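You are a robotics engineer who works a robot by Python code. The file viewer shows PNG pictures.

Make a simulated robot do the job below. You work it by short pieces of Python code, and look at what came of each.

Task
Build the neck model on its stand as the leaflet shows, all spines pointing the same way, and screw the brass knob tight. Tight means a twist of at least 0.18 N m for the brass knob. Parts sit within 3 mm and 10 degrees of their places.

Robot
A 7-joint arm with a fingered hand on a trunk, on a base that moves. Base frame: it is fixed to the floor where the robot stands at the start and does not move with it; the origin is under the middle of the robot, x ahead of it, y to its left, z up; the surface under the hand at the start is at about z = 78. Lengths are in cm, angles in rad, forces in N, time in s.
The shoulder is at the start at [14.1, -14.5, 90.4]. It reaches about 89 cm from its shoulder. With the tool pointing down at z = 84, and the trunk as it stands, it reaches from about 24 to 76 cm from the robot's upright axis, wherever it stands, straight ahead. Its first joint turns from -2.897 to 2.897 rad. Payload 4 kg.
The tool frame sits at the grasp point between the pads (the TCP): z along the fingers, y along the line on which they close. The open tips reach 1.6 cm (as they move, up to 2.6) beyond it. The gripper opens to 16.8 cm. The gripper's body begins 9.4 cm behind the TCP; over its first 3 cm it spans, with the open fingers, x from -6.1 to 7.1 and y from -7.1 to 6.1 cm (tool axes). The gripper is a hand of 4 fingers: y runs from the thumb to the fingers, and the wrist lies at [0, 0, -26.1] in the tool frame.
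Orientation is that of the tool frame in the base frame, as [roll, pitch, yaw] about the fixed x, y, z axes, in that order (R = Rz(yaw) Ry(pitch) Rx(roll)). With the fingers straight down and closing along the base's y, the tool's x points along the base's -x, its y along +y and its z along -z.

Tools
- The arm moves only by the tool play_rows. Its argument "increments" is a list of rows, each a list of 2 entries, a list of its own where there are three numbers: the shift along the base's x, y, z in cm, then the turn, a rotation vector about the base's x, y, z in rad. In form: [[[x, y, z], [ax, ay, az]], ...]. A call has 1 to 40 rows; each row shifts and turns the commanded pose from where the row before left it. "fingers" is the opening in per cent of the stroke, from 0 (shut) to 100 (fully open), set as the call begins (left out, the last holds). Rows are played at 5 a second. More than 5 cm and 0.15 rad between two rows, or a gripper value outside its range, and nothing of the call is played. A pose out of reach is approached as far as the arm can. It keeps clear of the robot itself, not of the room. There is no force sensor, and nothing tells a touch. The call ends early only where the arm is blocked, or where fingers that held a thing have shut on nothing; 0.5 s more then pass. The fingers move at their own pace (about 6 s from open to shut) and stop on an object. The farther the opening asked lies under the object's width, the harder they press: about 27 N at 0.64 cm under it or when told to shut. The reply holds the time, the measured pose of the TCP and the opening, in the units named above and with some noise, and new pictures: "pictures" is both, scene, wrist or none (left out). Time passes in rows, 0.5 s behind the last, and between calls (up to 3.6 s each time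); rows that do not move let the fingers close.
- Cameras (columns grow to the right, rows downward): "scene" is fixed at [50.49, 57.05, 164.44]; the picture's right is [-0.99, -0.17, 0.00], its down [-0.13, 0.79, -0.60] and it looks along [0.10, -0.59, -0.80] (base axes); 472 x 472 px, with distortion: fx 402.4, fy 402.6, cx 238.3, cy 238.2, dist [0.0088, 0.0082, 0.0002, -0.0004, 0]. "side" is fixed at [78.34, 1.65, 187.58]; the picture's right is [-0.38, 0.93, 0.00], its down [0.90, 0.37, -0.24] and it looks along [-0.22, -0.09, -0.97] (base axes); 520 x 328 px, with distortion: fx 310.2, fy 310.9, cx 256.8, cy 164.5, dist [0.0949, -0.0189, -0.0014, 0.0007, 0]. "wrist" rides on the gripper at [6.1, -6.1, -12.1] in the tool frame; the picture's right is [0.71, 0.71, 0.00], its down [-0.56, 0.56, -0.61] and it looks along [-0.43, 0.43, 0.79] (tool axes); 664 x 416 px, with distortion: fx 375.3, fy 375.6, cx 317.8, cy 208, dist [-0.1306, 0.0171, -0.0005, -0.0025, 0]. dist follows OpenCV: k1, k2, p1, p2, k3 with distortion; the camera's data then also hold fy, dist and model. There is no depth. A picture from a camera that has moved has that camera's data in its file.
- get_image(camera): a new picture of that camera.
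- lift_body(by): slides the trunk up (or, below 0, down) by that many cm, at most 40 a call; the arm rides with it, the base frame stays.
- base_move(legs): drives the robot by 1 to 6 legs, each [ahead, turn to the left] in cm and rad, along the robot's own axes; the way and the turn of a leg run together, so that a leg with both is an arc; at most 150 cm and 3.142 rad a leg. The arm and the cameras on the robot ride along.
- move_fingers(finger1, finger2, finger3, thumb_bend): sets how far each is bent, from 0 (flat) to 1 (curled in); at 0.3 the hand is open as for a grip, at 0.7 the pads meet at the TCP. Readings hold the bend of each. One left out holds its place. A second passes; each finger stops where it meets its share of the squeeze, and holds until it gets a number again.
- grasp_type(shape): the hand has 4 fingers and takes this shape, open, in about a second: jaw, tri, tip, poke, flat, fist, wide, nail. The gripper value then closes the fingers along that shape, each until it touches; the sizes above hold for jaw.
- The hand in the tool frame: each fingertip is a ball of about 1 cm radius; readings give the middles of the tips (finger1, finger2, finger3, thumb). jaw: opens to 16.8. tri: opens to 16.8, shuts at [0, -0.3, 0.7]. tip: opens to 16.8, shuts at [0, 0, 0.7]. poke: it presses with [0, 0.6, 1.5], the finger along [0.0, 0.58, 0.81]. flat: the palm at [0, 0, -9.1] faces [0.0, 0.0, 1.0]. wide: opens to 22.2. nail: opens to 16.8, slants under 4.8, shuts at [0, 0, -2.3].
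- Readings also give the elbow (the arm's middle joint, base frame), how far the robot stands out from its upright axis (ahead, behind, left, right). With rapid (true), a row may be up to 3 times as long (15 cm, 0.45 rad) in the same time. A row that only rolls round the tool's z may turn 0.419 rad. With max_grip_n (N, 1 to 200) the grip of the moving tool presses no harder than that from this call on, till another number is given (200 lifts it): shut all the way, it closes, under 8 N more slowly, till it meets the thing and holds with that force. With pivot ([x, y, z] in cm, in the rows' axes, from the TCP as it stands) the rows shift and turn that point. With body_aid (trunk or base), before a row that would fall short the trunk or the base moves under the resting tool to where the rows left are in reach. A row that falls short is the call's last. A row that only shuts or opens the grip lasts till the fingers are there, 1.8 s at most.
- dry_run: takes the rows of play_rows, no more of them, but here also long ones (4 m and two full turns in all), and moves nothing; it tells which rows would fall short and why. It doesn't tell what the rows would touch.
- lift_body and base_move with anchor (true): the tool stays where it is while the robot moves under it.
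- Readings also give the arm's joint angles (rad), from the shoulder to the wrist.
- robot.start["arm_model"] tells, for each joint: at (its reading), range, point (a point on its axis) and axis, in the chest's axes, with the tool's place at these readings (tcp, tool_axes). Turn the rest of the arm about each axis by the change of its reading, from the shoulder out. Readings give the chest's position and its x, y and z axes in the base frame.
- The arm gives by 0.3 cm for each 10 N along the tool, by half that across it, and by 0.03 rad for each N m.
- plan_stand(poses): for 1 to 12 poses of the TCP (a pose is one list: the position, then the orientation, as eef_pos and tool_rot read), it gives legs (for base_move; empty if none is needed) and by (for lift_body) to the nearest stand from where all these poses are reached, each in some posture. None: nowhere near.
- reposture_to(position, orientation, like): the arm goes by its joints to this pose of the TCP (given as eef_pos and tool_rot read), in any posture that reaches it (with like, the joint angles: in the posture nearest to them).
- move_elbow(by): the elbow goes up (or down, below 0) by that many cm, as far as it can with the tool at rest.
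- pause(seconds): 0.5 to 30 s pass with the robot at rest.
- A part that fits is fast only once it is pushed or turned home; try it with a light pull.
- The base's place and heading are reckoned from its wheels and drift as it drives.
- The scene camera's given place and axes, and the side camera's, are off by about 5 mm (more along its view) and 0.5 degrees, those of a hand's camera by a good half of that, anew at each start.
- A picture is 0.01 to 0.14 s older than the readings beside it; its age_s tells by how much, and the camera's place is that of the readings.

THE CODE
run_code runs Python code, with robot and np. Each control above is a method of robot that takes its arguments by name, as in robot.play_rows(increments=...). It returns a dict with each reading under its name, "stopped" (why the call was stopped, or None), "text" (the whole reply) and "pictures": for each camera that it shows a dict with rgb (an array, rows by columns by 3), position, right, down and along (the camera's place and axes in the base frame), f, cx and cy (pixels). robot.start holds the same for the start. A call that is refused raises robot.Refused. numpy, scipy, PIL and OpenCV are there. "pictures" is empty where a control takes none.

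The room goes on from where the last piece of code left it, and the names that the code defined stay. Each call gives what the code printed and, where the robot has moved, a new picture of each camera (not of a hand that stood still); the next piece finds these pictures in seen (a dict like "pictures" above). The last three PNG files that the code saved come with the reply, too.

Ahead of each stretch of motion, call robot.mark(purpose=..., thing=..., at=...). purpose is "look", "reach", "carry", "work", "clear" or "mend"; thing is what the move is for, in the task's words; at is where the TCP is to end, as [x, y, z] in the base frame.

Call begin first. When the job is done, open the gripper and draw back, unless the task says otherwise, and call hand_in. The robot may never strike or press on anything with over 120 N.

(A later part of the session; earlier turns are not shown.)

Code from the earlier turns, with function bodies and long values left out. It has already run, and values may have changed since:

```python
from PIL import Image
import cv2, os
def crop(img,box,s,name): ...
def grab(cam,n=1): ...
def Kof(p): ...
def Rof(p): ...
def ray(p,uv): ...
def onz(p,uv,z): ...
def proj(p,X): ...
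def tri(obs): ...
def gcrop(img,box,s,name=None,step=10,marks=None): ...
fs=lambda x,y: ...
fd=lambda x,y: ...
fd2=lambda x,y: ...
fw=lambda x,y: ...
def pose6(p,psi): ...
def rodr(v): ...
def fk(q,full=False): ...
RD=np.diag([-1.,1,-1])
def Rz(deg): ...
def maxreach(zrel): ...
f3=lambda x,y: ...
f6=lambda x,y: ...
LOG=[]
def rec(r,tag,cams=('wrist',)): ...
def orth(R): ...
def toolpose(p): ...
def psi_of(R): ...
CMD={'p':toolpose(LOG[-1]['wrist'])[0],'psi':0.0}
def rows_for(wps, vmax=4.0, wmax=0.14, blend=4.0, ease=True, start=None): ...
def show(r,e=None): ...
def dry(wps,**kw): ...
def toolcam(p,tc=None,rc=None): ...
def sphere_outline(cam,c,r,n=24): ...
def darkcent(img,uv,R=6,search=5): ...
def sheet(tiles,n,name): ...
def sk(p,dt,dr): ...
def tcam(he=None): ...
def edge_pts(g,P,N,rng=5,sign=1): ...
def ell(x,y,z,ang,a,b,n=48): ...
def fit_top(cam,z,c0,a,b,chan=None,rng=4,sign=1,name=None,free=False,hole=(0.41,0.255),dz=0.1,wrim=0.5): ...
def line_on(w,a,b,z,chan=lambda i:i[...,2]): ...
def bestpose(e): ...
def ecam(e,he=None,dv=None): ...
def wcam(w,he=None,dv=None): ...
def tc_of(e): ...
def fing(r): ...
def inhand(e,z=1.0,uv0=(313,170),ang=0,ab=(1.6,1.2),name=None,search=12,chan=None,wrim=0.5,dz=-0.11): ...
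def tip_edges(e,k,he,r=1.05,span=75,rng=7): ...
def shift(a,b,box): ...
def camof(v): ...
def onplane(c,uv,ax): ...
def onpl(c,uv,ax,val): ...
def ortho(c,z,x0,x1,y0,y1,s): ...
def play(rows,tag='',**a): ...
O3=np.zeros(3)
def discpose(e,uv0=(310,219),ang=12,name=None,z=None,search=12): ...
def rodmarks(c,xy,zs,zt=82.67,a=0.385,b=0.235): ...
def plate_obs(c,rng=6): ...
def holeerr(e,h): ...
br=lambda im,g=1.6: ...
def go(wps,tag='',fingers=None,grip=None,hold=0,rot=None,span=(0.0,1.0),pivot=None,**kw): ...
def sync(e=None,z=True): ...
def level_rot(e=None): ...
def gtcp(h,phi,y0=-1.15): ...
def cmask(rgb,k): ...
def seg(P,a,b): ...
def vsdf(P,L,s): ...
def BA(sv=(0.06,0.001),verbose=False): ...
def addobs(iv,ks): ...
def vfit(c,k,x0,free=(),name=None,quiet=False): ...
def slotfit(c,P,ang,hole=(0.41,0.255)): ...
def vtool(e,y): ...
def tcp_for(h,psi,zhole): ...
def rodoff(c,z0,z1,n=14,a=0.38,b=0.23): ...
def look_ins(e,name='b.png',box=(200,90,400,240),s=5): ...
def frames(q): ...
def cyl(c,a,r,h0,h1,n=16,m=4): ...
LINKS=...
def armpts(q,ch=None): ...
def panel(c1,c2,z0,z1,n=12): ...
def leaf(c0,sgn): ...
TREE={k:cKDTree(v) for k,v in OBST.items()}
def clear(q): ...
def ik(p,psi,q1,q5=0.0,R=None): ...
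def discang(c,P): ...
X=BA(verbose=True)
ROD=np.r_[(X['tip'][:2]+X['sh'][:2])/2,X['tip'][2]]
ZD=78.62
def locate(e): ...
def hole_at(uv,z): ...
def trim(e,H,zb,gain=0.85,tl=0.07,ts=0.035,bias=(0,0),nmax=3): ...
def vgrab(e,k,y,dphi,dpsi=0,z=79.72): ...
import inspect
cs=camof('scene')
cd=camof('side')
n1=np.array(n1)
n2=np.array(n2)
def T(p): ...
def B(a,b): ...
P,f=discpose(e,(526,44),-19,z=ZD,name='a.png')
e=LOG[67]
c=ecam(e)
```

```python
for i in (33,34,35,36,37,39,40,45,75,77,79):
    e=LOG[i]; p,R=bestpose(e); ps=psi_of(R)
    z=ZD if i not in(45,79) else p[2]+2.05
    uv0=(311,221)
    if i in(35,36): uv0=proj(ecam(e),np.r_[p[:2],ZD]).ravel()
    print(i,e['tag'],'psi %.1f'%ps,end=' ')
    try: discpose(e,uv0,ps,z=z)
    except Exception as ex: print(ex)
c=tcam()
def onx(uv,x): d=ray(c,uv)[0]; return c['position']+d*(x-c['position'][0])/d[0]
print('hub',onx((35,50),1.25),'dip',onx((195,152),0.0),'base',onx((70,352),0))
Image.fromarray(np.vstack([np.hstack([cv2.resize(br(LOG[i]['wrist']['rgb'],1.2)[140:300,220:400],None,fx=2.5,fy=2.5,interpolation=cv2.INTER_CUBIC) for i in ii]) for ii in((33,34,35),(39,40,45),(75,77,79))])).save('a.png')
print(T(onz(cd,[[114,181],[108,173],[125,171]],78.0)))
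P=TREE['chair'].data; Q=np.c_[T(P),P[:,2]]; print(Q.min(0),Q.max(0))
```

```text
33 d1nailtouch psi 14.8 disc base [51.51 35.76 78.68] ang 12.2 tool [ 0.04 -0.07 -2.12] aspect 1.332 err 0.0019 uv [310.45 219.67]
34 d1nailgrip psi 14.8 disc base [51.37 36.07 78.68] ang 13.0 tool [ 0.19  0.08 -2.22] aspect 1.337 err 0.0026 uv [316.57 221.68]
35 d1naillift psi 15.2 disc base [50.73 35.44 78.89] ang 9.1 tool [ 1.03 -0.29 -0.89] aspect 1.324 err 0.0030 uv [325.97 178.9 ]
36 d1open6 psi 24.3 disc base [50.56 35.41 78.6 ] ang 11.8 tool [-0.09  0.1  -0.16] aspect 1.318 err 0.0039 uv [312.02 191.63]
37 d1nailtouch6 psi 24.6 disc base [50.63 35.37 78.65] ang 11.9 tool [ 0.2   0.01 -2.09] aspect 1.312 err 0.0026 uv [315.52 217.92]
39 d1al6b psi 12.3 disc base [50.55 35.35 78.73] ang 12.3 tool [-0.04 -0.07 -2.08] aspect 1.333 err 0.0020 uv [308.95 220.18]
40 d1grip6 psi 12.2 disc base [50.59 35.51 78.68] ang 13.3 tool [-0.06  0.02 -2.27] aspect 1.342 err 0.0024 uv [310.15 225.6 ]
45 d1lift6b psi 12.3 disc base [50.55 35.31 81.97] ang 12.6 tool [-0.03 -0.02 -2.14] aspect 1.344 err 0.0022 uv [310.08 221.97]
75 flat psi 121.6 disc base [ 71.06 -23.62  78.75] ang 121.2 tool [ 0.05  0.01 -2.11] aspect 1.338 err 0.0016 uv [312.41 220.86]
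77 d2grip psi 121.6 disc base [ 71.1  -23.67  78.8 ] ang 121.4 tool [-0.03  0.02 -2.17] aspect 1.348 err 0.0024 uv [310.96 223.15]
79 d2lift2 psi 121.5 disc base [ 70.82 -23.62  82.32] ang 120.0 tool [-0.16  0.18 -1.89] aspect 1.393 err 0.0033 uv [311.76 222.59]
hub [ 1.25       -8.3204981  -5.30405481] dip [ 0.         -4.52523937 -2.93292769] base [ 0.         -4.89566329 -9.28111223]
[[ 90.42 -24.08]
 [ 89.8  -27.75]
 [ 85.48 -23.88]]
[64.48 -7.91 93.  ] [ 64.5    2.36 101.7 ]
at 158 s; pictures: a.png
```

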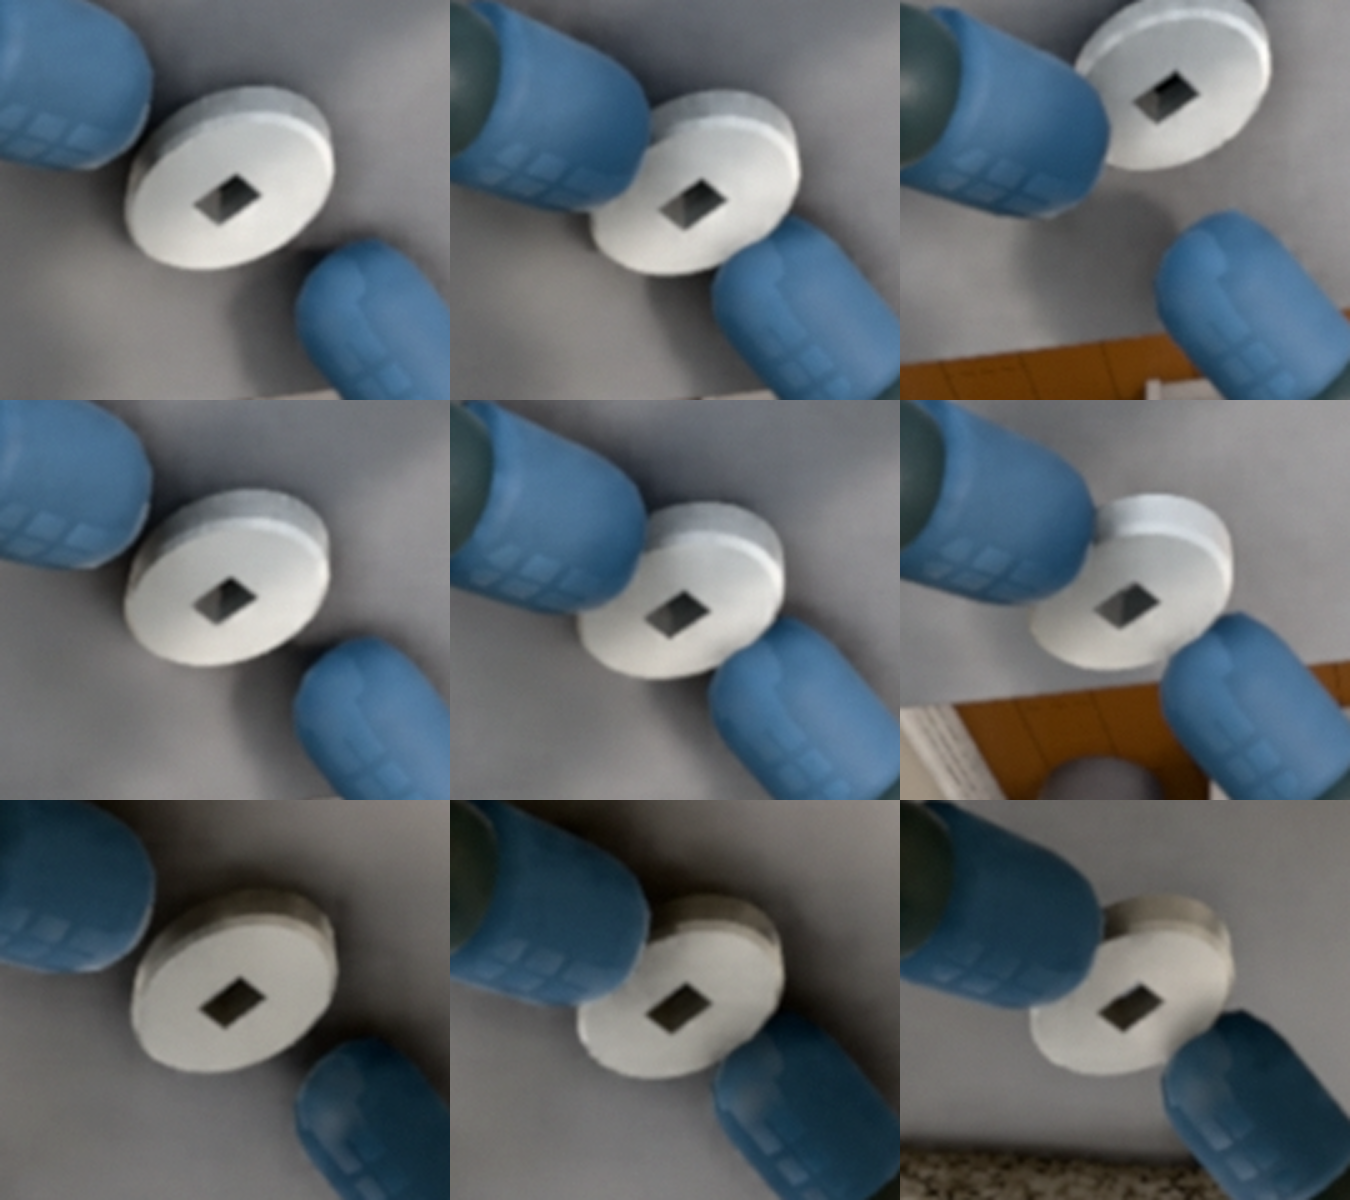

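```python
def B3(a,b,z): return np.r_[B(a,b),z]
def T3(P): P=np.atleast_2d(P); return np.c_[P[:,:2]@n1[:2],P[:,:2]@n2[:2],P[:,2]]
def handpts(pin=(2.8,-2.35),idle=(12.8,-1.6)):
    out=[]
    for nm,d,tip in[('f1',(1,0),idle),('f2',(0,1),pin),('f3',(-1,0),idle),('th',(0,-1),pin)]:
        b=np.array([4.3,-10.2]); t=np.array(tip,float); L=np.linalg.norm(t-b); u=(t-b)/L; L1,L2=6.3,6.2
        a=min((L1**2-L2**2+L*L)/(2*L),L1); k=b+u*a+np.array([u[1],-u[0]])*np.sqrt(max(L1*L1-a*a,0))
        for s in np.linspace(0,1,8): q=b+(k-b)*s; out.append((nm+'p',q[0]*d[0],q[0]*d[1],q[1],1.3))
        for s in np.linspace(0.15,1,8): q=k+(t-k)*s; out.append((nm+'d',q[0]*d[0],q[0]*d[1],q[1],1.05))
        for z,r0 in((-11.5,4.0),(-12.8,3.8),(-14.5,3.0)): out.append(('lobe',r0*d[0],r0*d[1],z,1.7))
    for a in np.radians(np.arange(0,360,15)):
        for z,r0 in((-9.6,3.8),(-11,4.0),(-12.5,4.0),(-14,3.7),(-16,3.0),(-18,2.6),(-20,2.6),(-22,2.8),(-24,4),(-26,4.5),(-28,4)): out.append(('body',r0*np.cos(a),r0*np.sin(a),z,1.0))
    for r0,z in((5.5,-13.5),(7,-13.5),(8.6,-12.6),(9.7,-12.8)): out.append(('cam',r0*.707,-r0*.707,z,1.3))
    return [o[0] for o in out],np.array([o[1:] for o in out])
def sbox(P,lo,hi):
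    q=np.abs(P-(np.array(lo)+hi)/2)-(np.array(hi)-lo)/2; return np.linalg.norm(np.maximum(q,0),axis=1)+np.minimum(q.max(1),0)
def scap(P,a,b,r):
    a=np.array(a,float);b=np.array(b,float); t=np.clip((P-a)@(b-a)/max((b-a)@(b-a),1e-9),0,1); return np.linalg.norm(P-a-t[:,None]*(b-a),axis=1)-r
def sleaf(P,lo,hi):
    x=P[:,0]-72.3; z=P[:,2]-77.8; return sbox(np.c_[x*.866-z*.5,P[:,1],x*.5+z*.866],(0,lo,0),(0.4,hi,30.5))
BOX={'plate':((40,-12.9,77),(66.0,6.2,78.8)),'seat':((52.5,-9.2,88.5),(64.3,3,91)),'back':((63.3,-8.1,92.5),(65.3,2.6,101.9)),'backarm':((63,-4,88),(66.5,-1.5,98)),
 'pelvis':((46,-24.3,77),(55.2,-15,83.2)),'torso':((42,10,77),(55.7,14.3,89.7)),'wall':((95,-99,0),(99,99,300)),'legblock':((66.8,-39.3,77),(71.6,-33.3,81.5))}
CAP={'head':((58,-38.6,79.8),(58.2,-36.8,79.8),2.1),'socket':((58.6,-33.5,79),(58.6,-33.5,79),1.6),'rfore':((46.5,-27.2,78.8),(53.4,-32.7,78.8),1.0),'rupper':((53.4,-32.7,79),(47.6,-39.5,79),1.2),
 'leg':((69.2,-39,79.5),(69.5,-58,79.2),1.7),'rod':((*T(ROD)[0],79),(*T(ROD)[0],96.2),0.45)}
def sdfs(P):
    d={k:sbox(P,*v) for k,v in BOX.items()}; d.update({k:scap(P,*v) for k,v in CAP.items()}); d['leaf2']=sleaf(P,-60,-15.95); d['leaf1']=sleaf(P,11.2,55); return d
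def hclear(p,psi,hp=None,n=3,skip=(),R=None):
    nm,Hh=hp or handpts(); P=T3(Hh[:,:3]@((Rz(psi)@RD) if R is None else R).T+p); d=sdfs(P)
    return sorted([(round(float((v-Hh[:,3]).min()),2),k,nm[int((v-Hh[:,3]).argmin())]) for k,v in d.items() if k not in skip])[:n]
def pathclear(wps,hp=None,start=None,skip=(),**kw):
    st=np.r_[CMD['p'],CMD['psi']] if start is None else np.array(start,float); rows=rows_for(wps,start=st,**kw); best={}; s=st.copy()
    for i,(t,w) in enumerate(rows):
        for j in range(3):
            s=s+np.r_[t,np.degrees(w[2])]/3
            for d,k,h in hclear(s[:3],s[3],hp,n=20,skip=skip):
                if k not in best or d<best[k][0]: best[k]=(d,k,h,i)
    print(len(rows),'rows',sorted(best.values())[:5])
def boxmarks(c):
    M=[]
    for k,(lo,hi) in BOX.items():
        if k=='wall': continue
        M+=[B3(a,b,hi[2]) for a in(lo[0],hi[0]) for b in(lo[1],hi[1])]
    for k,(a,b,r) in CAP.items(): M+=[B3(*a),B3(*b)]
    M+=[B3(72.3+.5*s,n,77.8+.866*s) for s in(0,10,20,30.5) for n in(-15.95,11.2)]
    return proj(c,M)
gcrop(cd['rgb'],(80,50,300,250),5,'a.png',step=20,marks=boxmarks(cd)); gcrop(cs['rgb'],(170,60,360,240),5,'b.png',step=20,marks=boxmarks(cs))
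for rel in (6,10,13,16,20):
    for off in(0,0.3): print(rel,off,[hclear(B3(79.69,-10.53+off,z),rel-199.2,handpts(idle=(13.2,-2.2))) for z in(76.6,77.9)])
```

```text
6 0 [[(-0.53, 'plate', 'f3d'), (0.02, 'leaf2', 'lobe'), (1.19, 'wall', 'f1d')], [(-0.16, 'leaf2', 'lobe'), (0.35, 'plate', 'f3d'), (1.19, 'wall', 'f1d')]]
6 0.3 [[(-0.53, 'plate', 'f3d'), (0.31, 'leaf2', 'lobe'), (1.19, 'wall', 'f1d')], [(0.13, 'leaf2', 'lobe'), (0.35, 'plate', 'f3d'), (1.19, 'wall', 'f1d')]]
10 0 [[(-0.4, 'plate', 'f3d'), (0.14, 'leaf2', 'lobe'), (1.31, 'wall', 'f1d')], [(-0.03, 'leaf2', 'lobe'), (0.4, 'plate', 'f3d'), (1.31, 'wall', 'f1d')]]
10 0.3 [[(-0.4, 'plate', 'f3d'), (0.41, 'leaf2', 'lobe'), (1.31, 'wall', 'f1d')], [(0.24, 'leaf2', 'lobe'), (0.4, 'plate', 'f3d'), (1.31, 'wall', 'f1d')]]
13 0 [[(-0.07, 'plate', 'f3d'), (0.24, 'leaf2', 'lobe'), (1.45, 'wall', 'f1d')], [(0.04, 'leaf2', 'lobe'), (0.58, 'plate', 'f3d'), (1.45, 'wall', 'f1d')]]
13 0.3 [[(-0.21, 'plate', 'f3d'), (0.52, 'leaf2', 'lobe'), (1.45, 'wall', 'f1d')], [(0.34, 'leaf2', 'lobe'), (0.5, 'plate', 'f3d'), (1.45, 'wall', 'f1d')]]
16 0 [[(0.37, 'leaf2', 'lobe'), (0.54, 'plate', 'f3d'), (1.63, 'wall', 'f1d')], [(0.12, 'leaf2', 'lobe'), (1.0, 'plate', 'f3d'), (1.63, 'wall', 'f1d')]]
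16 0.3 [[(0.31, 'plate', 'f3d'), (0.63, 'leaf2', 'lobe'), (1.63, 'wall', 'f1d')], [(0.42, 'leaf2', 'lobe'), (0.83, 'plate', 'f3d'), (1.63, 'wall', 'f1d')]]
20 0 [[(0.49, 'leaf2', 'body'), (1.42, 'plate', 'f3d'), (1.91, 'wall', 'f1d')], [(0.26, 'leaf2', 'lobe'), (1.74, 'plate', 'f3d'), (1.91, 'wall', 'f1d')]]
20 0.3 [[(0.79, 'leaf2', 'body'), (1.17, 'plate', 'f3d'), (1.91, 'wall', 'f1d')], [(0.55, 'leaf2', 'lobe'), (1.52, 'plate', 'f3d'), (1.91, 'wall', 'f1d')]]
at 158 s; pictures: a.png, b.png
```

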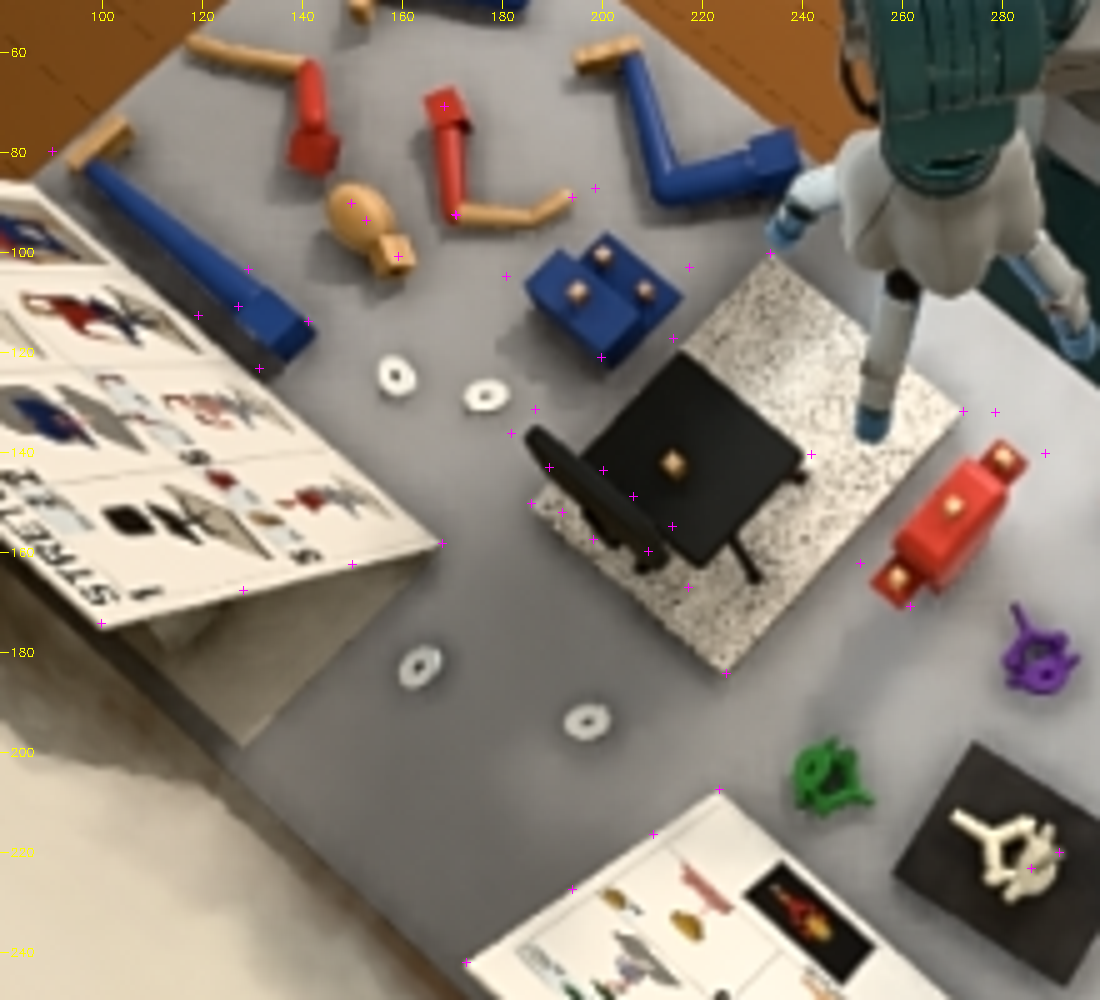

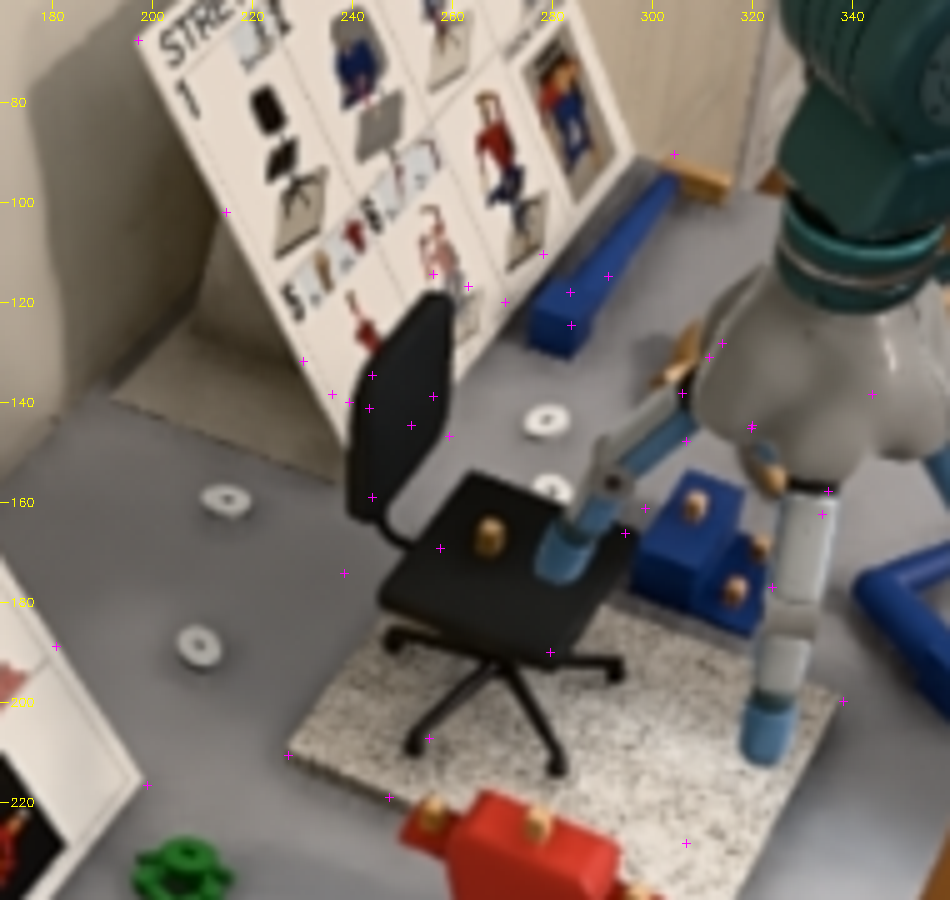

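```python
ps3=17-199.2
st=(*CMD['p'][:2],99.7,CMD['psi'])
w1=[(*B3(69,15,104.5),-225),(*B3(78.5,-2.5,104.5),-190),(*B3(80.0,-4.0,94),ps3),(*B3(80.0,-4.5,88),ps3)]
for hp in (handpts(),handpts((9.3,0.7),(11.8,-0.6))): pathclear(w1,hp,start=st,skip=('rod',))
w2=[(*B3(80.0,-7.5,80),ps3),(*B3(79.85,-9.6,78.2),ps3)]
pathclear(w2,start=w1[-1],vmax=2.5)
dry([st]+w1+w2+[(*B3(79.7,-10.3,76),ps3)],vmax=12,wmax=0.4)
for p in (w1[1],w1[-1],w2[-1],(*B3(79.7,-10.3,76.5),ps3)):
    for q1 in(-0.9,-0.6,-0.3):
        q,er=ik(np.array(p[:3]),p[3],q1); print(np.round(q,2),round(er,2),clear(q))
print(np.round(LOG[77]['r']['joint angles'],2))
```

```text
15 rows [(0.18, 'back', 'f3d', 10), (1.76, 'wall', 'f1d', 13), (1.87, 'backarm', 'f3d', 11), (2.31, 'leaf2', 'f2p', 14), (2.36, 'seat', 'f3d', 13)]
15 rows [(0.77, 'back', 'f3d', 10), (1.71, 'backarm', 'f3d', 11), (2.11, 'leaf2', 'f2d', 12), (2.72, 'wall', 'f1d', 13), (3.31, 'seat', 'f3d', 13)]
7 rows [(0.86, 'plate', 'f3d', 6), (1.06, 'leaf2', 'lobe', 6), (1.76, 'wall', 'f1d', 0), (2.36, 'seat', 'f3d', 0), (2.59, 'back', 'f3d', 0)]
every row is in reach
fingertips at the last pose, as now bent (base frame): [[75.8, -36.0, 75.3], [71.7, -39.8, 75.4], [67.8, -35.7, 75.4], [72.0, -31.8, 75.3]]
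[-0.35  1.05  1.05  0.26  0.    1.8   0.  ] 0.37 {'chair': (16.4, 'elbow'), 'leaf1': (20.2, 'neck'), 'leaf2': (20.1, 'neck')}
[-0.31  1.01  1.05  0.26  0.    1.82  0.  ] 0.2 {'chair': (16.2, 'elbow'), 'leaf1': (20.2, 'neck'), 'leaf2': (19.9, 'neck')}
[-0.28  0.97  1.05  0.26  0.    1.83  0.  ] 0.02 {'chair': (15.9, 'elbow'), 'leaf1': (20.2, 'neck'), 'leaf2': (19.8, 'neck')}
[-0.44  1.18  1.36  0.26  0.    1.5   0.  ] 0.27 {'chair': (8.3, 'fore'), 'leaf1': (13.3, 'neck'), 'leaf2': (9.5, 'neck')}
[-0.42  1.15  1.36  0.26 -0.    1.52  0.  ] 0.11 {'chair': (8.4, 'fore'), 'leaf1': (13.3, 'neck'), 'leaf2': (9.3, 'neck')}
[-0.3   1.02  1.12  0.71 -0.    1.31  0.  ] 0.0 {'chair': (10.5, 'j5'), 'leaf1': (13.3, 'neck'), 'leaf2': (9.1, 'neck')}
[-0.32  1.13  1.53  0.26 -0.    1.32  0.  ] 0.35 {'chair': (1.1, 'fore'), 'leaf1': (16.9, 'neck'), 'leaf2': (3.0, 'neck')}
[-0.29  1.09  1.54  0.26 -0.    1.33  0.  ] 0.19 {'chair': (1.2, 'fore'), 'leaf1': (17.0, 'j5'), 'leaf2': (2.8, 'neck')}
[-0.26  1.06  1.54  0.26 -0.    1.34  0.  ] 0.03 {'chair': (1.5, 'fore'), 'leaf1': (17.0, 'j5'), 'leaf2': (2.6, 'neck')}
[-0.29  1.11  1.57  0.26 -0.    1.29  0.  ] 0.37 {'chair': (0.2, 'fore'), 'leaf1': (17.2, 'j5'), 'leaf2': (2.2, 'neck')}
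[-0.26  1.08  1.57  0.26 -0.    1.3   0.  ] 0.21 {'chair': (0.5, 'fore'), 'leaf1': (17.2, 'j5'), 'leaf2': (2.1, 'neck')}
[-0.23  1.04  1.57  0.26 -0.    1.31  0.  ] 0.04 {'chair': (0.7, 'fore'), 'leaf1': (17.2, 'j5'), 'leaf2': (1.8, 'neck')}
[ 0.48 -0.08  0.87  1.66  0.    0.61  2.2 ]
at 158 s; pictures: scene, wrist, side
```

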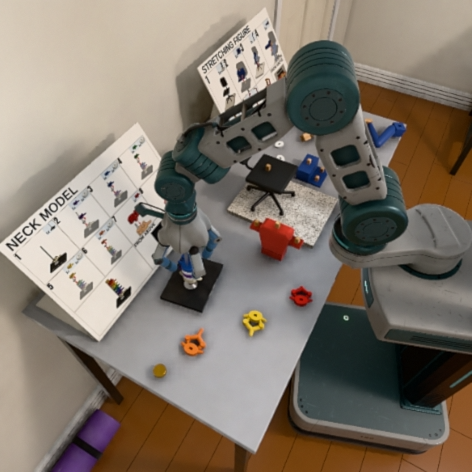

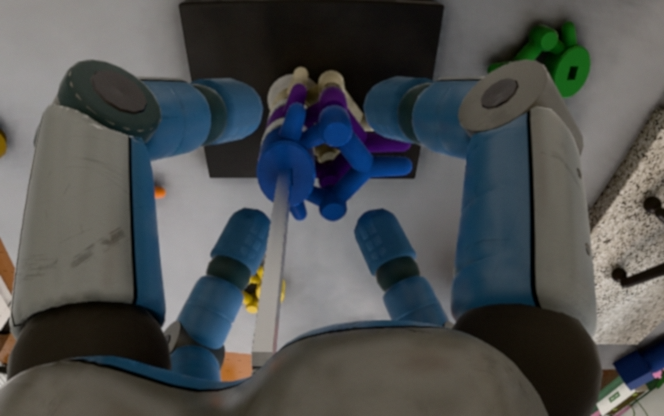

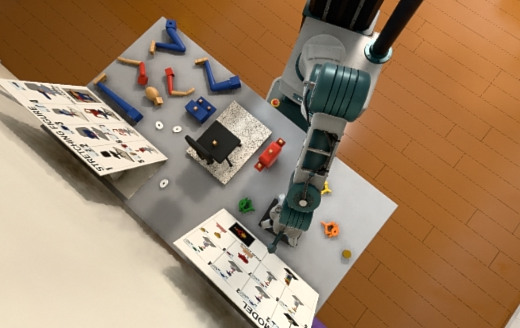

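```python
w1=[(*B3(70,13,105),-215),(*B3(80,-3.0,105),-172),(*B3(80.0,-4.0,94),-170),(*B3(80.0,-4.8,87),-174)]
for hp in (handpts(),handpts((9.3,0.7),(11.8,-0.6))): pathclear(w1,hp,start=st,skip=('rod',))
w2=[(*B3(80.0,-7.5,80),ps3+2),(*B3(79.85,-9.6,78.2),ps3)]
pathclear(w2,start=w1[-1],vmax=2.5)
for p in (w1[1],w1[-1],(*B3(79.7,-10.3,76.5),ps3)):
    for q1 in(0.5,0.7,0.9):
        q,er=ik(np.array(p[:3]),p[3],q1); print(np.round(q,2),round(er,2),clear(q))
```

```text
16 rows [(2.42, 'wall', 'f1d', 15), (2.44, 'back', 'f3d', 11), (2.84, 'leaf2', 'f2p', 14), (3.16, 'seat', 'f3d', 15), (3.66, 'leaf1', 'f1d', 6)]
16 rows [(2.54, 'back', 'f2d', 5), (2.7, 'leaf2', 'f2p', 14), (3.33, 'wall', 'f1d', 15), (3.72, 'leaf1', 'f1d', 7), (4.01, 'seat', 'f3d', 15)]
6 rows [(0.86, 'plate', 'f3d', 5), (1.06, 'leaf2', 'lobe', 5), (1.91, 'wall', 'f1d', 4), (3.15, 'seat', 'f3d', 0), (3.89, 'back', 'f3d', 0)]
[ 0.5  -0.03  0.63  0.98 -0.    1.52  0.  ] 0.0 {'chair': (21.8, 'neck'), 'leaf1': (20.3, 'neck'), 'leaf2': (19.5, 'neck')}
[ 0.7  -0.3   0.67  0.93 -0.    1.55 -0.  ] 0.0 {'chair': (21.8, 'neck'), 'leaf1': (20.3, 'neck'), 'leaf2': (19.5, 'neck')}
[ 0.9  -0.57  0.76  0.77  0.    1.61 -0.  ] 0.0 {'chair': (21.8, 'neck'), 'leaf1': (20.4, 'neck'), 'leaf2': (19.4, 'neck')}
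[ 0.5   0.    0.81  1.33 -0.    1.    0.  ] 0.0 {'chair': (11.7, 'neck'), 'leaf1': (13.5, 'neck'), 'leaf2': (8.7, 'neck')}
[ 0.7  -0.27  0.82  1.3  -0.    1.02  0.  ] 0.0 {'chair': (11.7, 'neck'), 'leaf1': (13.4, 'neck'), 'leaf2': (8.6, 'neck')}
[ 0.9  -0.53  0.88  1.2  -0.    1.06  0.  ] 0.0 {'chair': (11.7, 'neck'), 'leaf1': (13.4, 'neck'), 'leaf2': (8.6, 'neck')}
[ 0.5   0.12  1.08  1.23 -0.    0.83  0.  ] 0.0 {'chair': (5.4, 'j5'), 'leaf1': (17.9, 'neck'), 'leaf2': (1.7, 'neck')}
[ 0.7  -0.15  1.08  1.23 -0.    0.84  0.  ] 0.0 {'chair': (5.4, 'j5'), 'leaf1': (17.9, 'neck'), 'leaf2': (1.8, 'neck')}
[ 0.9  -0.42  1.11  1.15 -0.    0.87  0.  ] 0.0 {'chair': (5.0, 'j5'), 'leaf1': (17.9, 'neck'), 'leaf2': (1.9, 'neck')}
at 158 s; pictures: none, as the robot has not moved
```

```python
e=go([st],'up',vmax=3.5)
robot.mark(purpose='reach',thing='third disc',at=[71.8,-36.1,76.6])
r=robot.grasp_type(shape='nail'); fing(r)
e=go(w1,'d3above',fingers=22,grip=10); fing(e['r']); print(clear(e['r']['joint angles']))
r=robot.move_fingers(finger1=0,finger3=0); e=rec(r,'flat'); fing(r)
c=ecam(e); P,f=discpose(e,proj(c,np.r_[71.8,-36.17,ZD]).ravel(),-13.4,z=ZD,name='a.png'); print(T(f[:2]),f[:3])
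gcrop(br(e['wrist']['rgb'],1.2),(0,0,664,416),2,'b.png',step=50,marks=proj(c,[B3(72.3+.5*s,-15.95,77.8+.866*s) for s in np.arange(0,16,1.)]+[B3(66,-12.9,78.8)]))
```

```text
t=159.6 eef=[68.75  7.85 99.84] w=6.1 q=[-0.29  0.2   0.16  1.86  0.    1.12  2.62]
  cam-tcp=[68.8   7.77 99.72] psi=124.58 tilt=[ 0.16 -0.01] cmd=[68.92  7.68 99.7 ] -235.4 trunk=[-58.3, 0.7]
t=160.5 nail w 16.59 [0.11, 0.31, 0.11, 0.31] [[11.76, -0.01, -0.63], [0.01, 9.22, 0.66], [-11.83, -0.01, -0.8], [0.05, -9.15, 0.7]] z 99.75 None
t=164.2 eef=[ 73.87 -30.69  86.95] w=3.71 q=[0.4  0.14 0.8  1.33 0.   1.01 0.93]
  cam-tcp=[ 73.89 -30.8   86.96] psi=-173.90 tilt=[-0.15  0.09] cmd=[ 73.94 -30.85  87.  ] -174.0 trunk=[-58.3, 0.7]
t=164.2 nail w 3.71 [0.04, 0.68, 0.04, 0.45] [[12.45, 0.01, -1.31], [-0.02, 2.79, -2.25], [-12.36, 0.04, -1.3], [-0.01, -2.76, -2.39]] z 86.95 None
{'chair': (11.6, 'neck'), 'leaf1': (13.5, 'neck'), 'leaf2': (8.8, 'neck')}
t=165.5 fingers w 11.75 [0.0, 0.68, 0.05, 0.45] [[13.02, -0.04, -1.82], [-0.02, 2.79, -2.25], [-12.51, -0.08, -1.36], [-0.01, -2.76, -2.39]] z 86.97 None
disc base [ 71.9  -36.12  78.75] ang -13.1 tool [-2.48  5.11  8.27] aspect 1.334 err 0.0035 uv [342.4  182.01]
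[[ 79.74 -10.53]] [ 71.85450206 -36.19675707 -13.13720961]
at 165 s; pictures: scene, wrist, side, a.png, b.png
```

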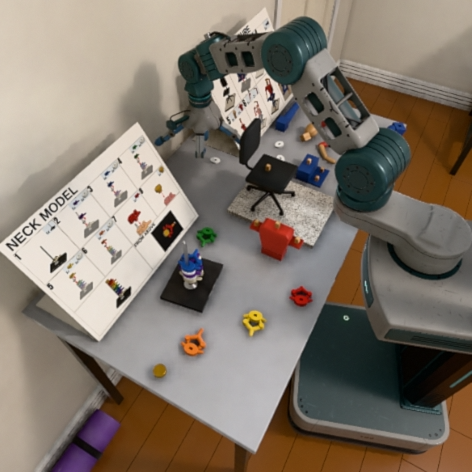

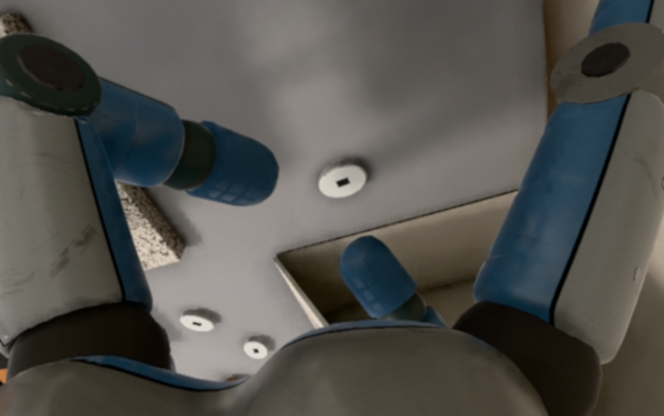

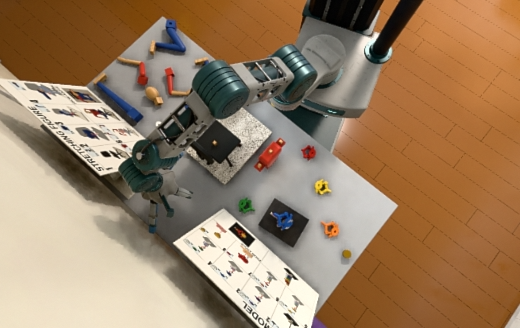

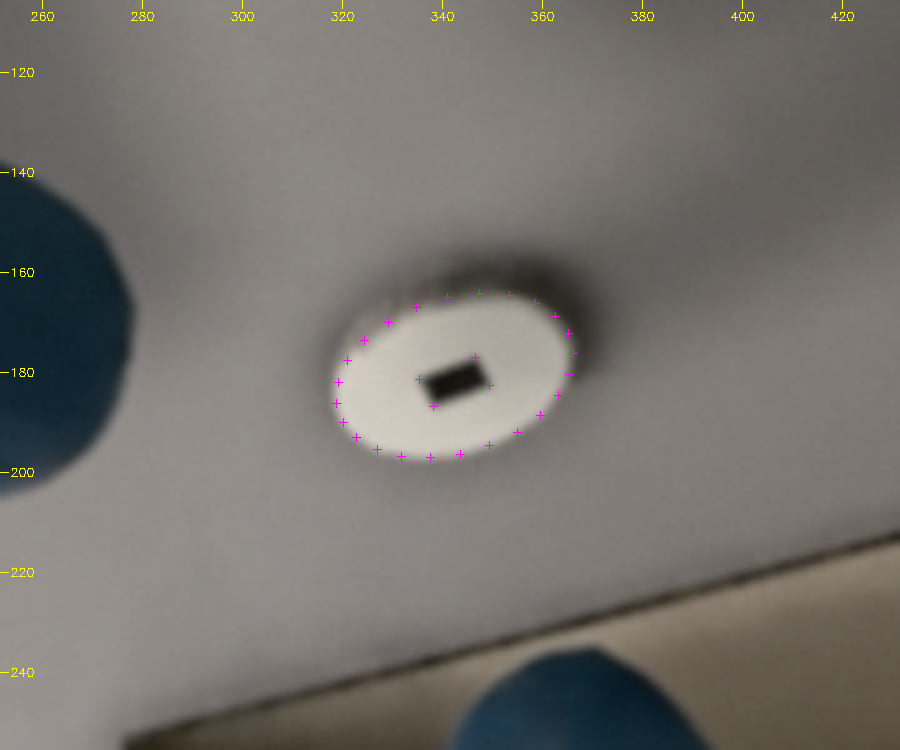

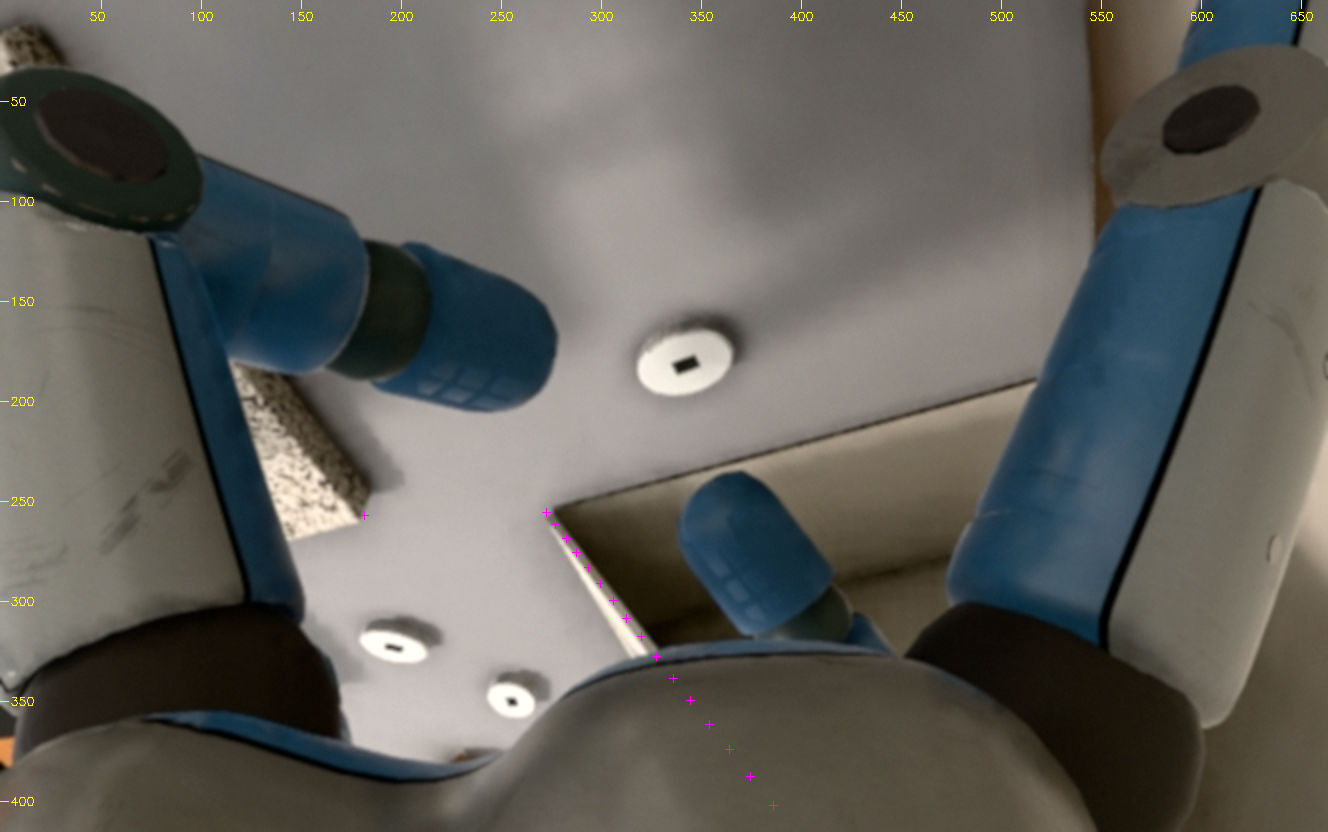

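```python
X['d3']=np.r_[f[:2],ZD]
for uv,a in(((197,323),-54),((256,350),55)):
    try: P_,f_=discpose(e,uv,a,z=ZD,search=3); print(T(f_[:2]),f_[:5])
    except Exception as ex: print(ex)
e=go(w2,'d3near',vmax=2.2,grip=3); fing(e['r']); print(clear(e['r']['joint angles']))
c=ecam(e); P,f=discpose(e,proj(c,X['d3']).ravel(),-13.4,z=ZD,name='a.png'); print(T(f[:2]),f[:3],T(bestpose(e)[0]))
```

```text
disc base [ 52.3  -40.11  79.01] ang -59.1 tool [-22.4    7.03   8.02] aspect 1.253 err 0.0061 uv [196.49 323.46]
[[ 62.17 -21.12]] [ 51.76884132 -40.42046068 -59.05036547   1.58657574   1.26619508]
disc base [ 52.69 -47.31  78.47] ang 53.5 tool [-22.76  14.23   8.56] aspect 1.368 err 0.0064 uv [255.55 350.41]
[[ 65.43 -27.11]] [ 52.87517154 -47.15040649  53.5015113    1.61515706   1.18037861]
t=167.4 eef=[ 72.15 -35.22  78.24] w=11.91 q=[0.44 0.18 1.03 1.25 0.   0.87 0.98]
  cam-tcp=[ 72.14 -35.23  78.28] psi=178.07 tilt=[-0.12  0.01] cmd=[ 72.22 -35.33  78.2 ] -182.2 trunk=[-58.3, 0.7]
t=167.4 fingers w 11.91 [0.0, 0.68, 0.0, 0.45] [[13.1, 0.03, -1.91], [-0.02, 2.79, -2.25], [-12.95, -0.02, -1.73], [-0.01, -2.76, -2.39]] z 78.24 None
{'chair': (6.4, 'j5'), 'leaf1': (17.3, 'neck'), 'leaf2': (2.6, 'neck')}
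disc base [ 71.87 -36.17  78.78] ang -14.2 tool [-0.24  0.94 -0.5 ] aspect 1.344 err 0.0013 uv [324.48 211.21]
[[ 79.69 -10.61]] [ 71.784426   -36.26153567 -14.15243875] [[79.7  -9.53]]
at 167 s; pictures: scene, wrist, side, a.png
```

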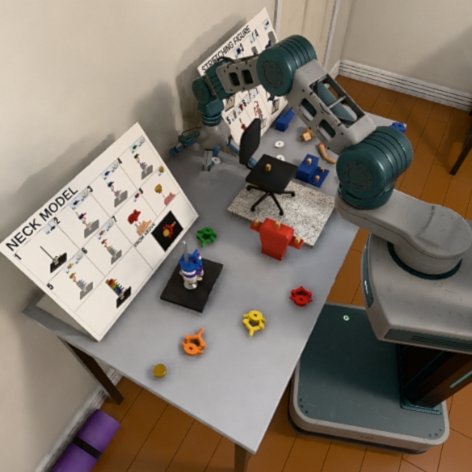

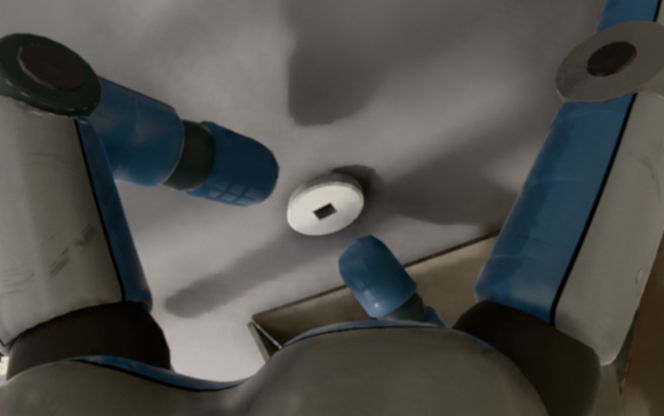

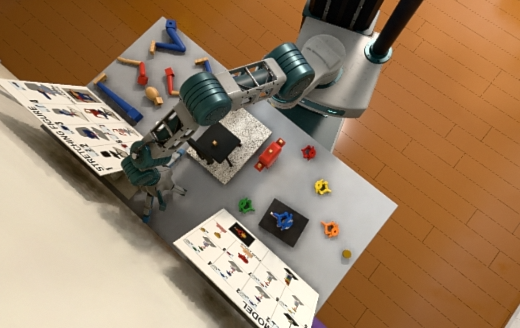

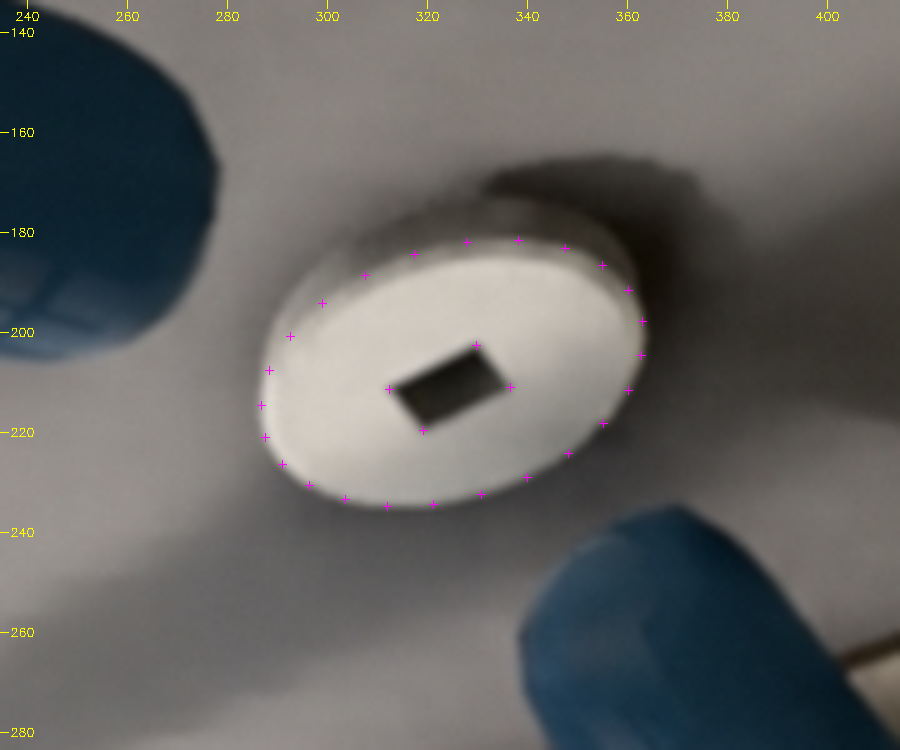

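```python
p,R=bestpose(e); d=R@np.array([-0.24,0.86,0])
e=play([([d[0]*.55,d[1]*.55,-0.35],O3),([d[0]*.45,d[1]*.45,-0.4],O3),([0,0,-0.3],O3)],'d3down'); fing(e['r'])
P,f=discpose(e,(311,214),-14,z=ZD,name='a.png')
```

```text
t=168.4 eef=[ 71.87 -36.07  77.24] w=11.91 q=[0.46 0.18 1.07 1.22 0.   0.86 0.97]
  cam-tcp=[ 72.   -36.06  76.98] psi=178.23 tilt=[-0.17  0.07] cmd=[ 71.95 -36.18  77.15] -182.2 trunk=[-58.3, 0.7]
t=168.4 fingers w 11.91 [0.0, 0.68, 0.0, 0.45] [[13.1, 0.03, -1.91], [-0.02, 2.79, -2.25], [-13.07, -0.04, -2.03], [-0.01, -2.76, -2.39]] z 77.24 None
disc base [ 71.93 -36.15  78.81] ang -14.0 tool [ 0.02  0.07 -1.69] aspect 1.339 err 0.0020 uv [313.07 214.37]
at 168 s; pictures: scene, wrist, side, a.png
```

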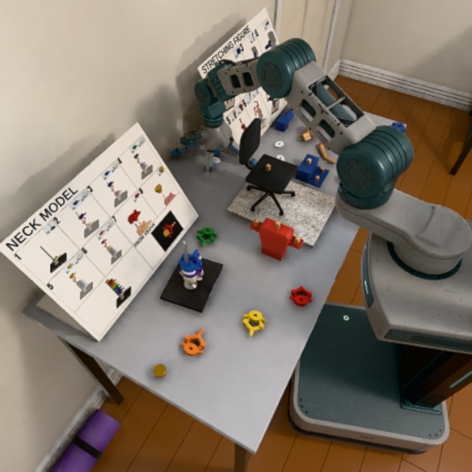

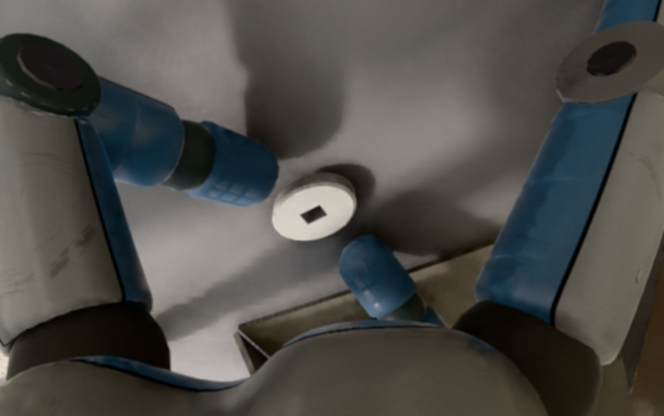

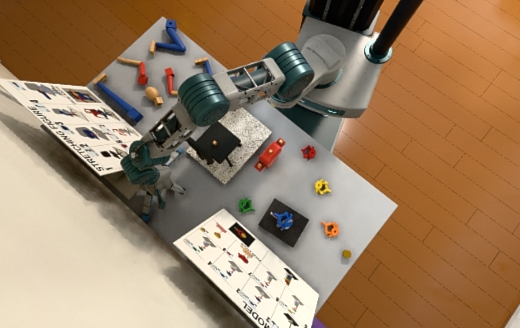

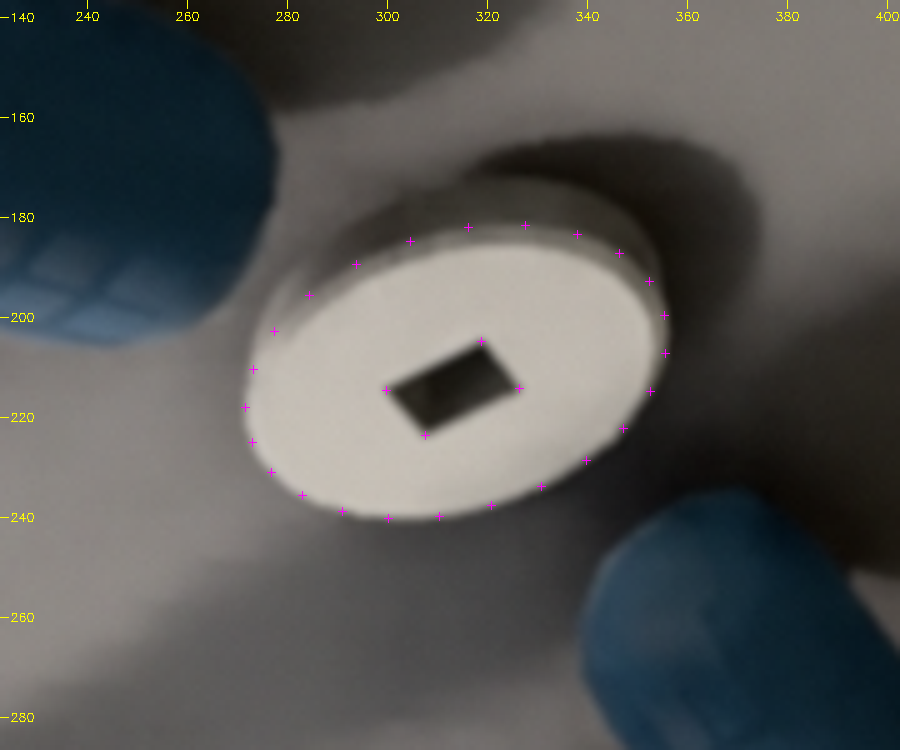

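```python
e=play([([0,0,-0.3],O3)]*3+[(O3,O3)],'d3touch'); fing(e['r'])
P,f=discpose(e,(311,219),-14,z=ZD,name='a.png')
```

```text
t=169.2 eef=[ 72.   -36.11  76.62] w=11.99 q=[0.46 0.18 1.09 1.2  0.   0.85 0.97]
  cam-tcp=[ 72.02 -36.21  76.61] psi=178.24 tilt=[-0.04 -0.08] cmd=[ 71.95 -36.18  76.25] -182.2 trunk=[-58.3, 0.7]
t=169.2 fingers w 11.99 [0.0, 0.68, 0.0, 0.45] [[13.15, -0.11, -2.08], [0.02, 2.85, -2.39], [-13.23, -0.02, -2.1], [-0.01, -2.76, -2.39]] z 76.62 None
disc base [ 71.83 -36.21  78.66] ang -14.0 tool [-0.18  0.01 -2.06] aspect 1.335 err 0.0031 uv [307.62 223.31]
at 169 s; pictures: scene, wrist, side, a.png
```

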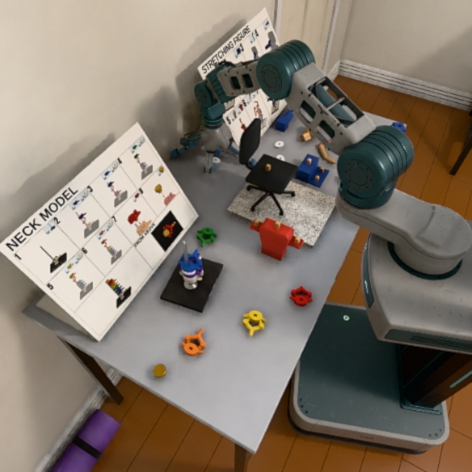

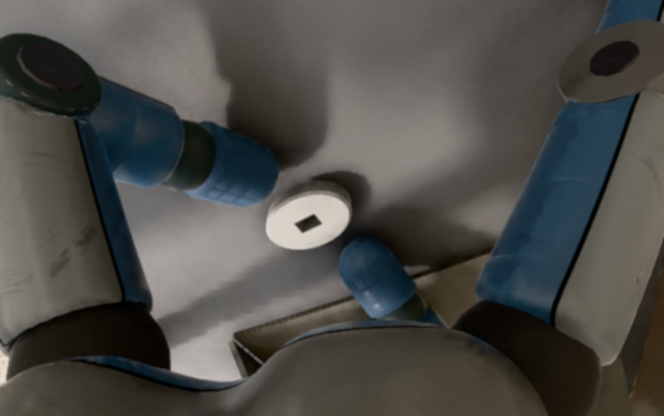

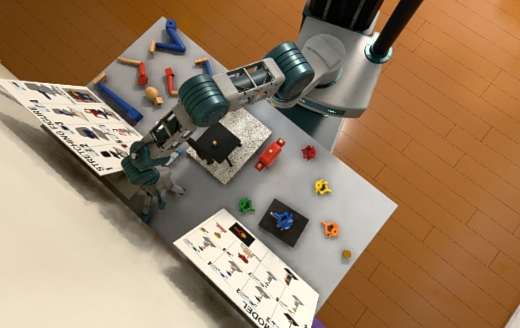

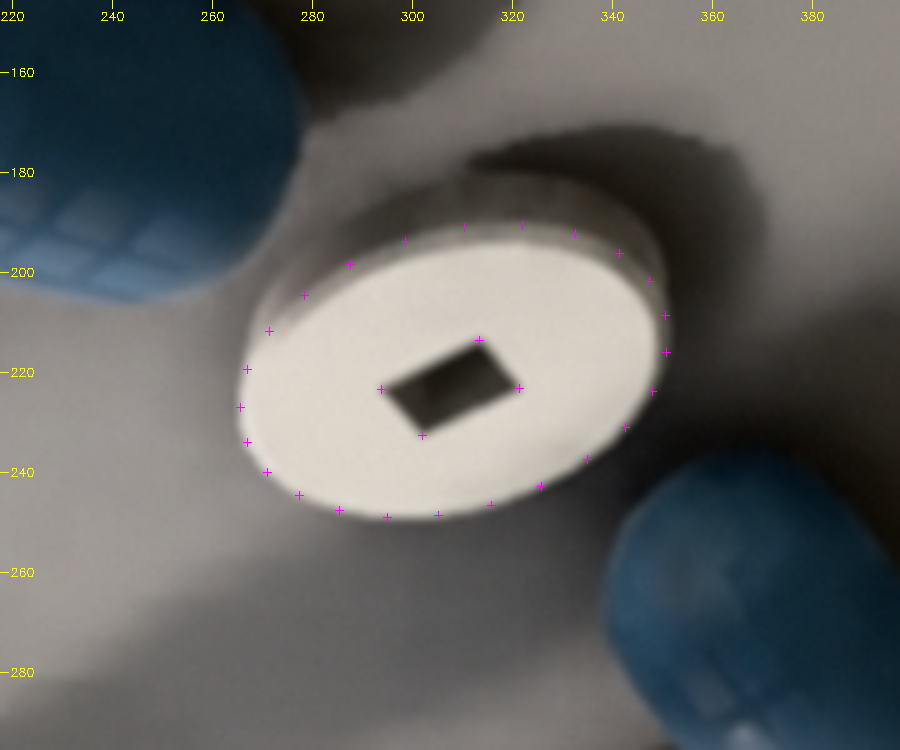

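```python
p,R=bestpose(e); d=R@np.array([-0.28,0.0,0])
e=play([([d[0],d[1],0.05],O3),(O3,O3)],'d3al'); fing(e['r'])
P,f=discpose(e,(311,221),-14,z=ZD)
```

```text
t=169.7 eef=[ 71.83 -36.15  76.57] w=12.0 q=[0.46 0.18 1.08 1.21 0.   0.85 0.97]
  cam-tcp=[ 71.96 -36.08  76.7 ] psi=178.23 tilt=[-0.03 -0.07] cmd=[ 71.67 -36.18  76.3 ] -182.2 trunk=[-58.3, 0.7]
t=169.7 fingers w 12.0 [0.0, 0.68, 0.0, 0.45] [[13.15, -0.11, -2.08], [0.02, 2.85, -2.39], [-13.23, -0.02, -2.1], [-0.01, -2.76, -2.39]] z 76.57 None
disc base [ 71.84 -36.14  78.74] ang -14.0 tool [-0.06 -0.01 -2.1 ] aspect 1.333 err 0.0022 uv [309.79 222.06]
at 170 s; pictures: scene, wrist, side
```

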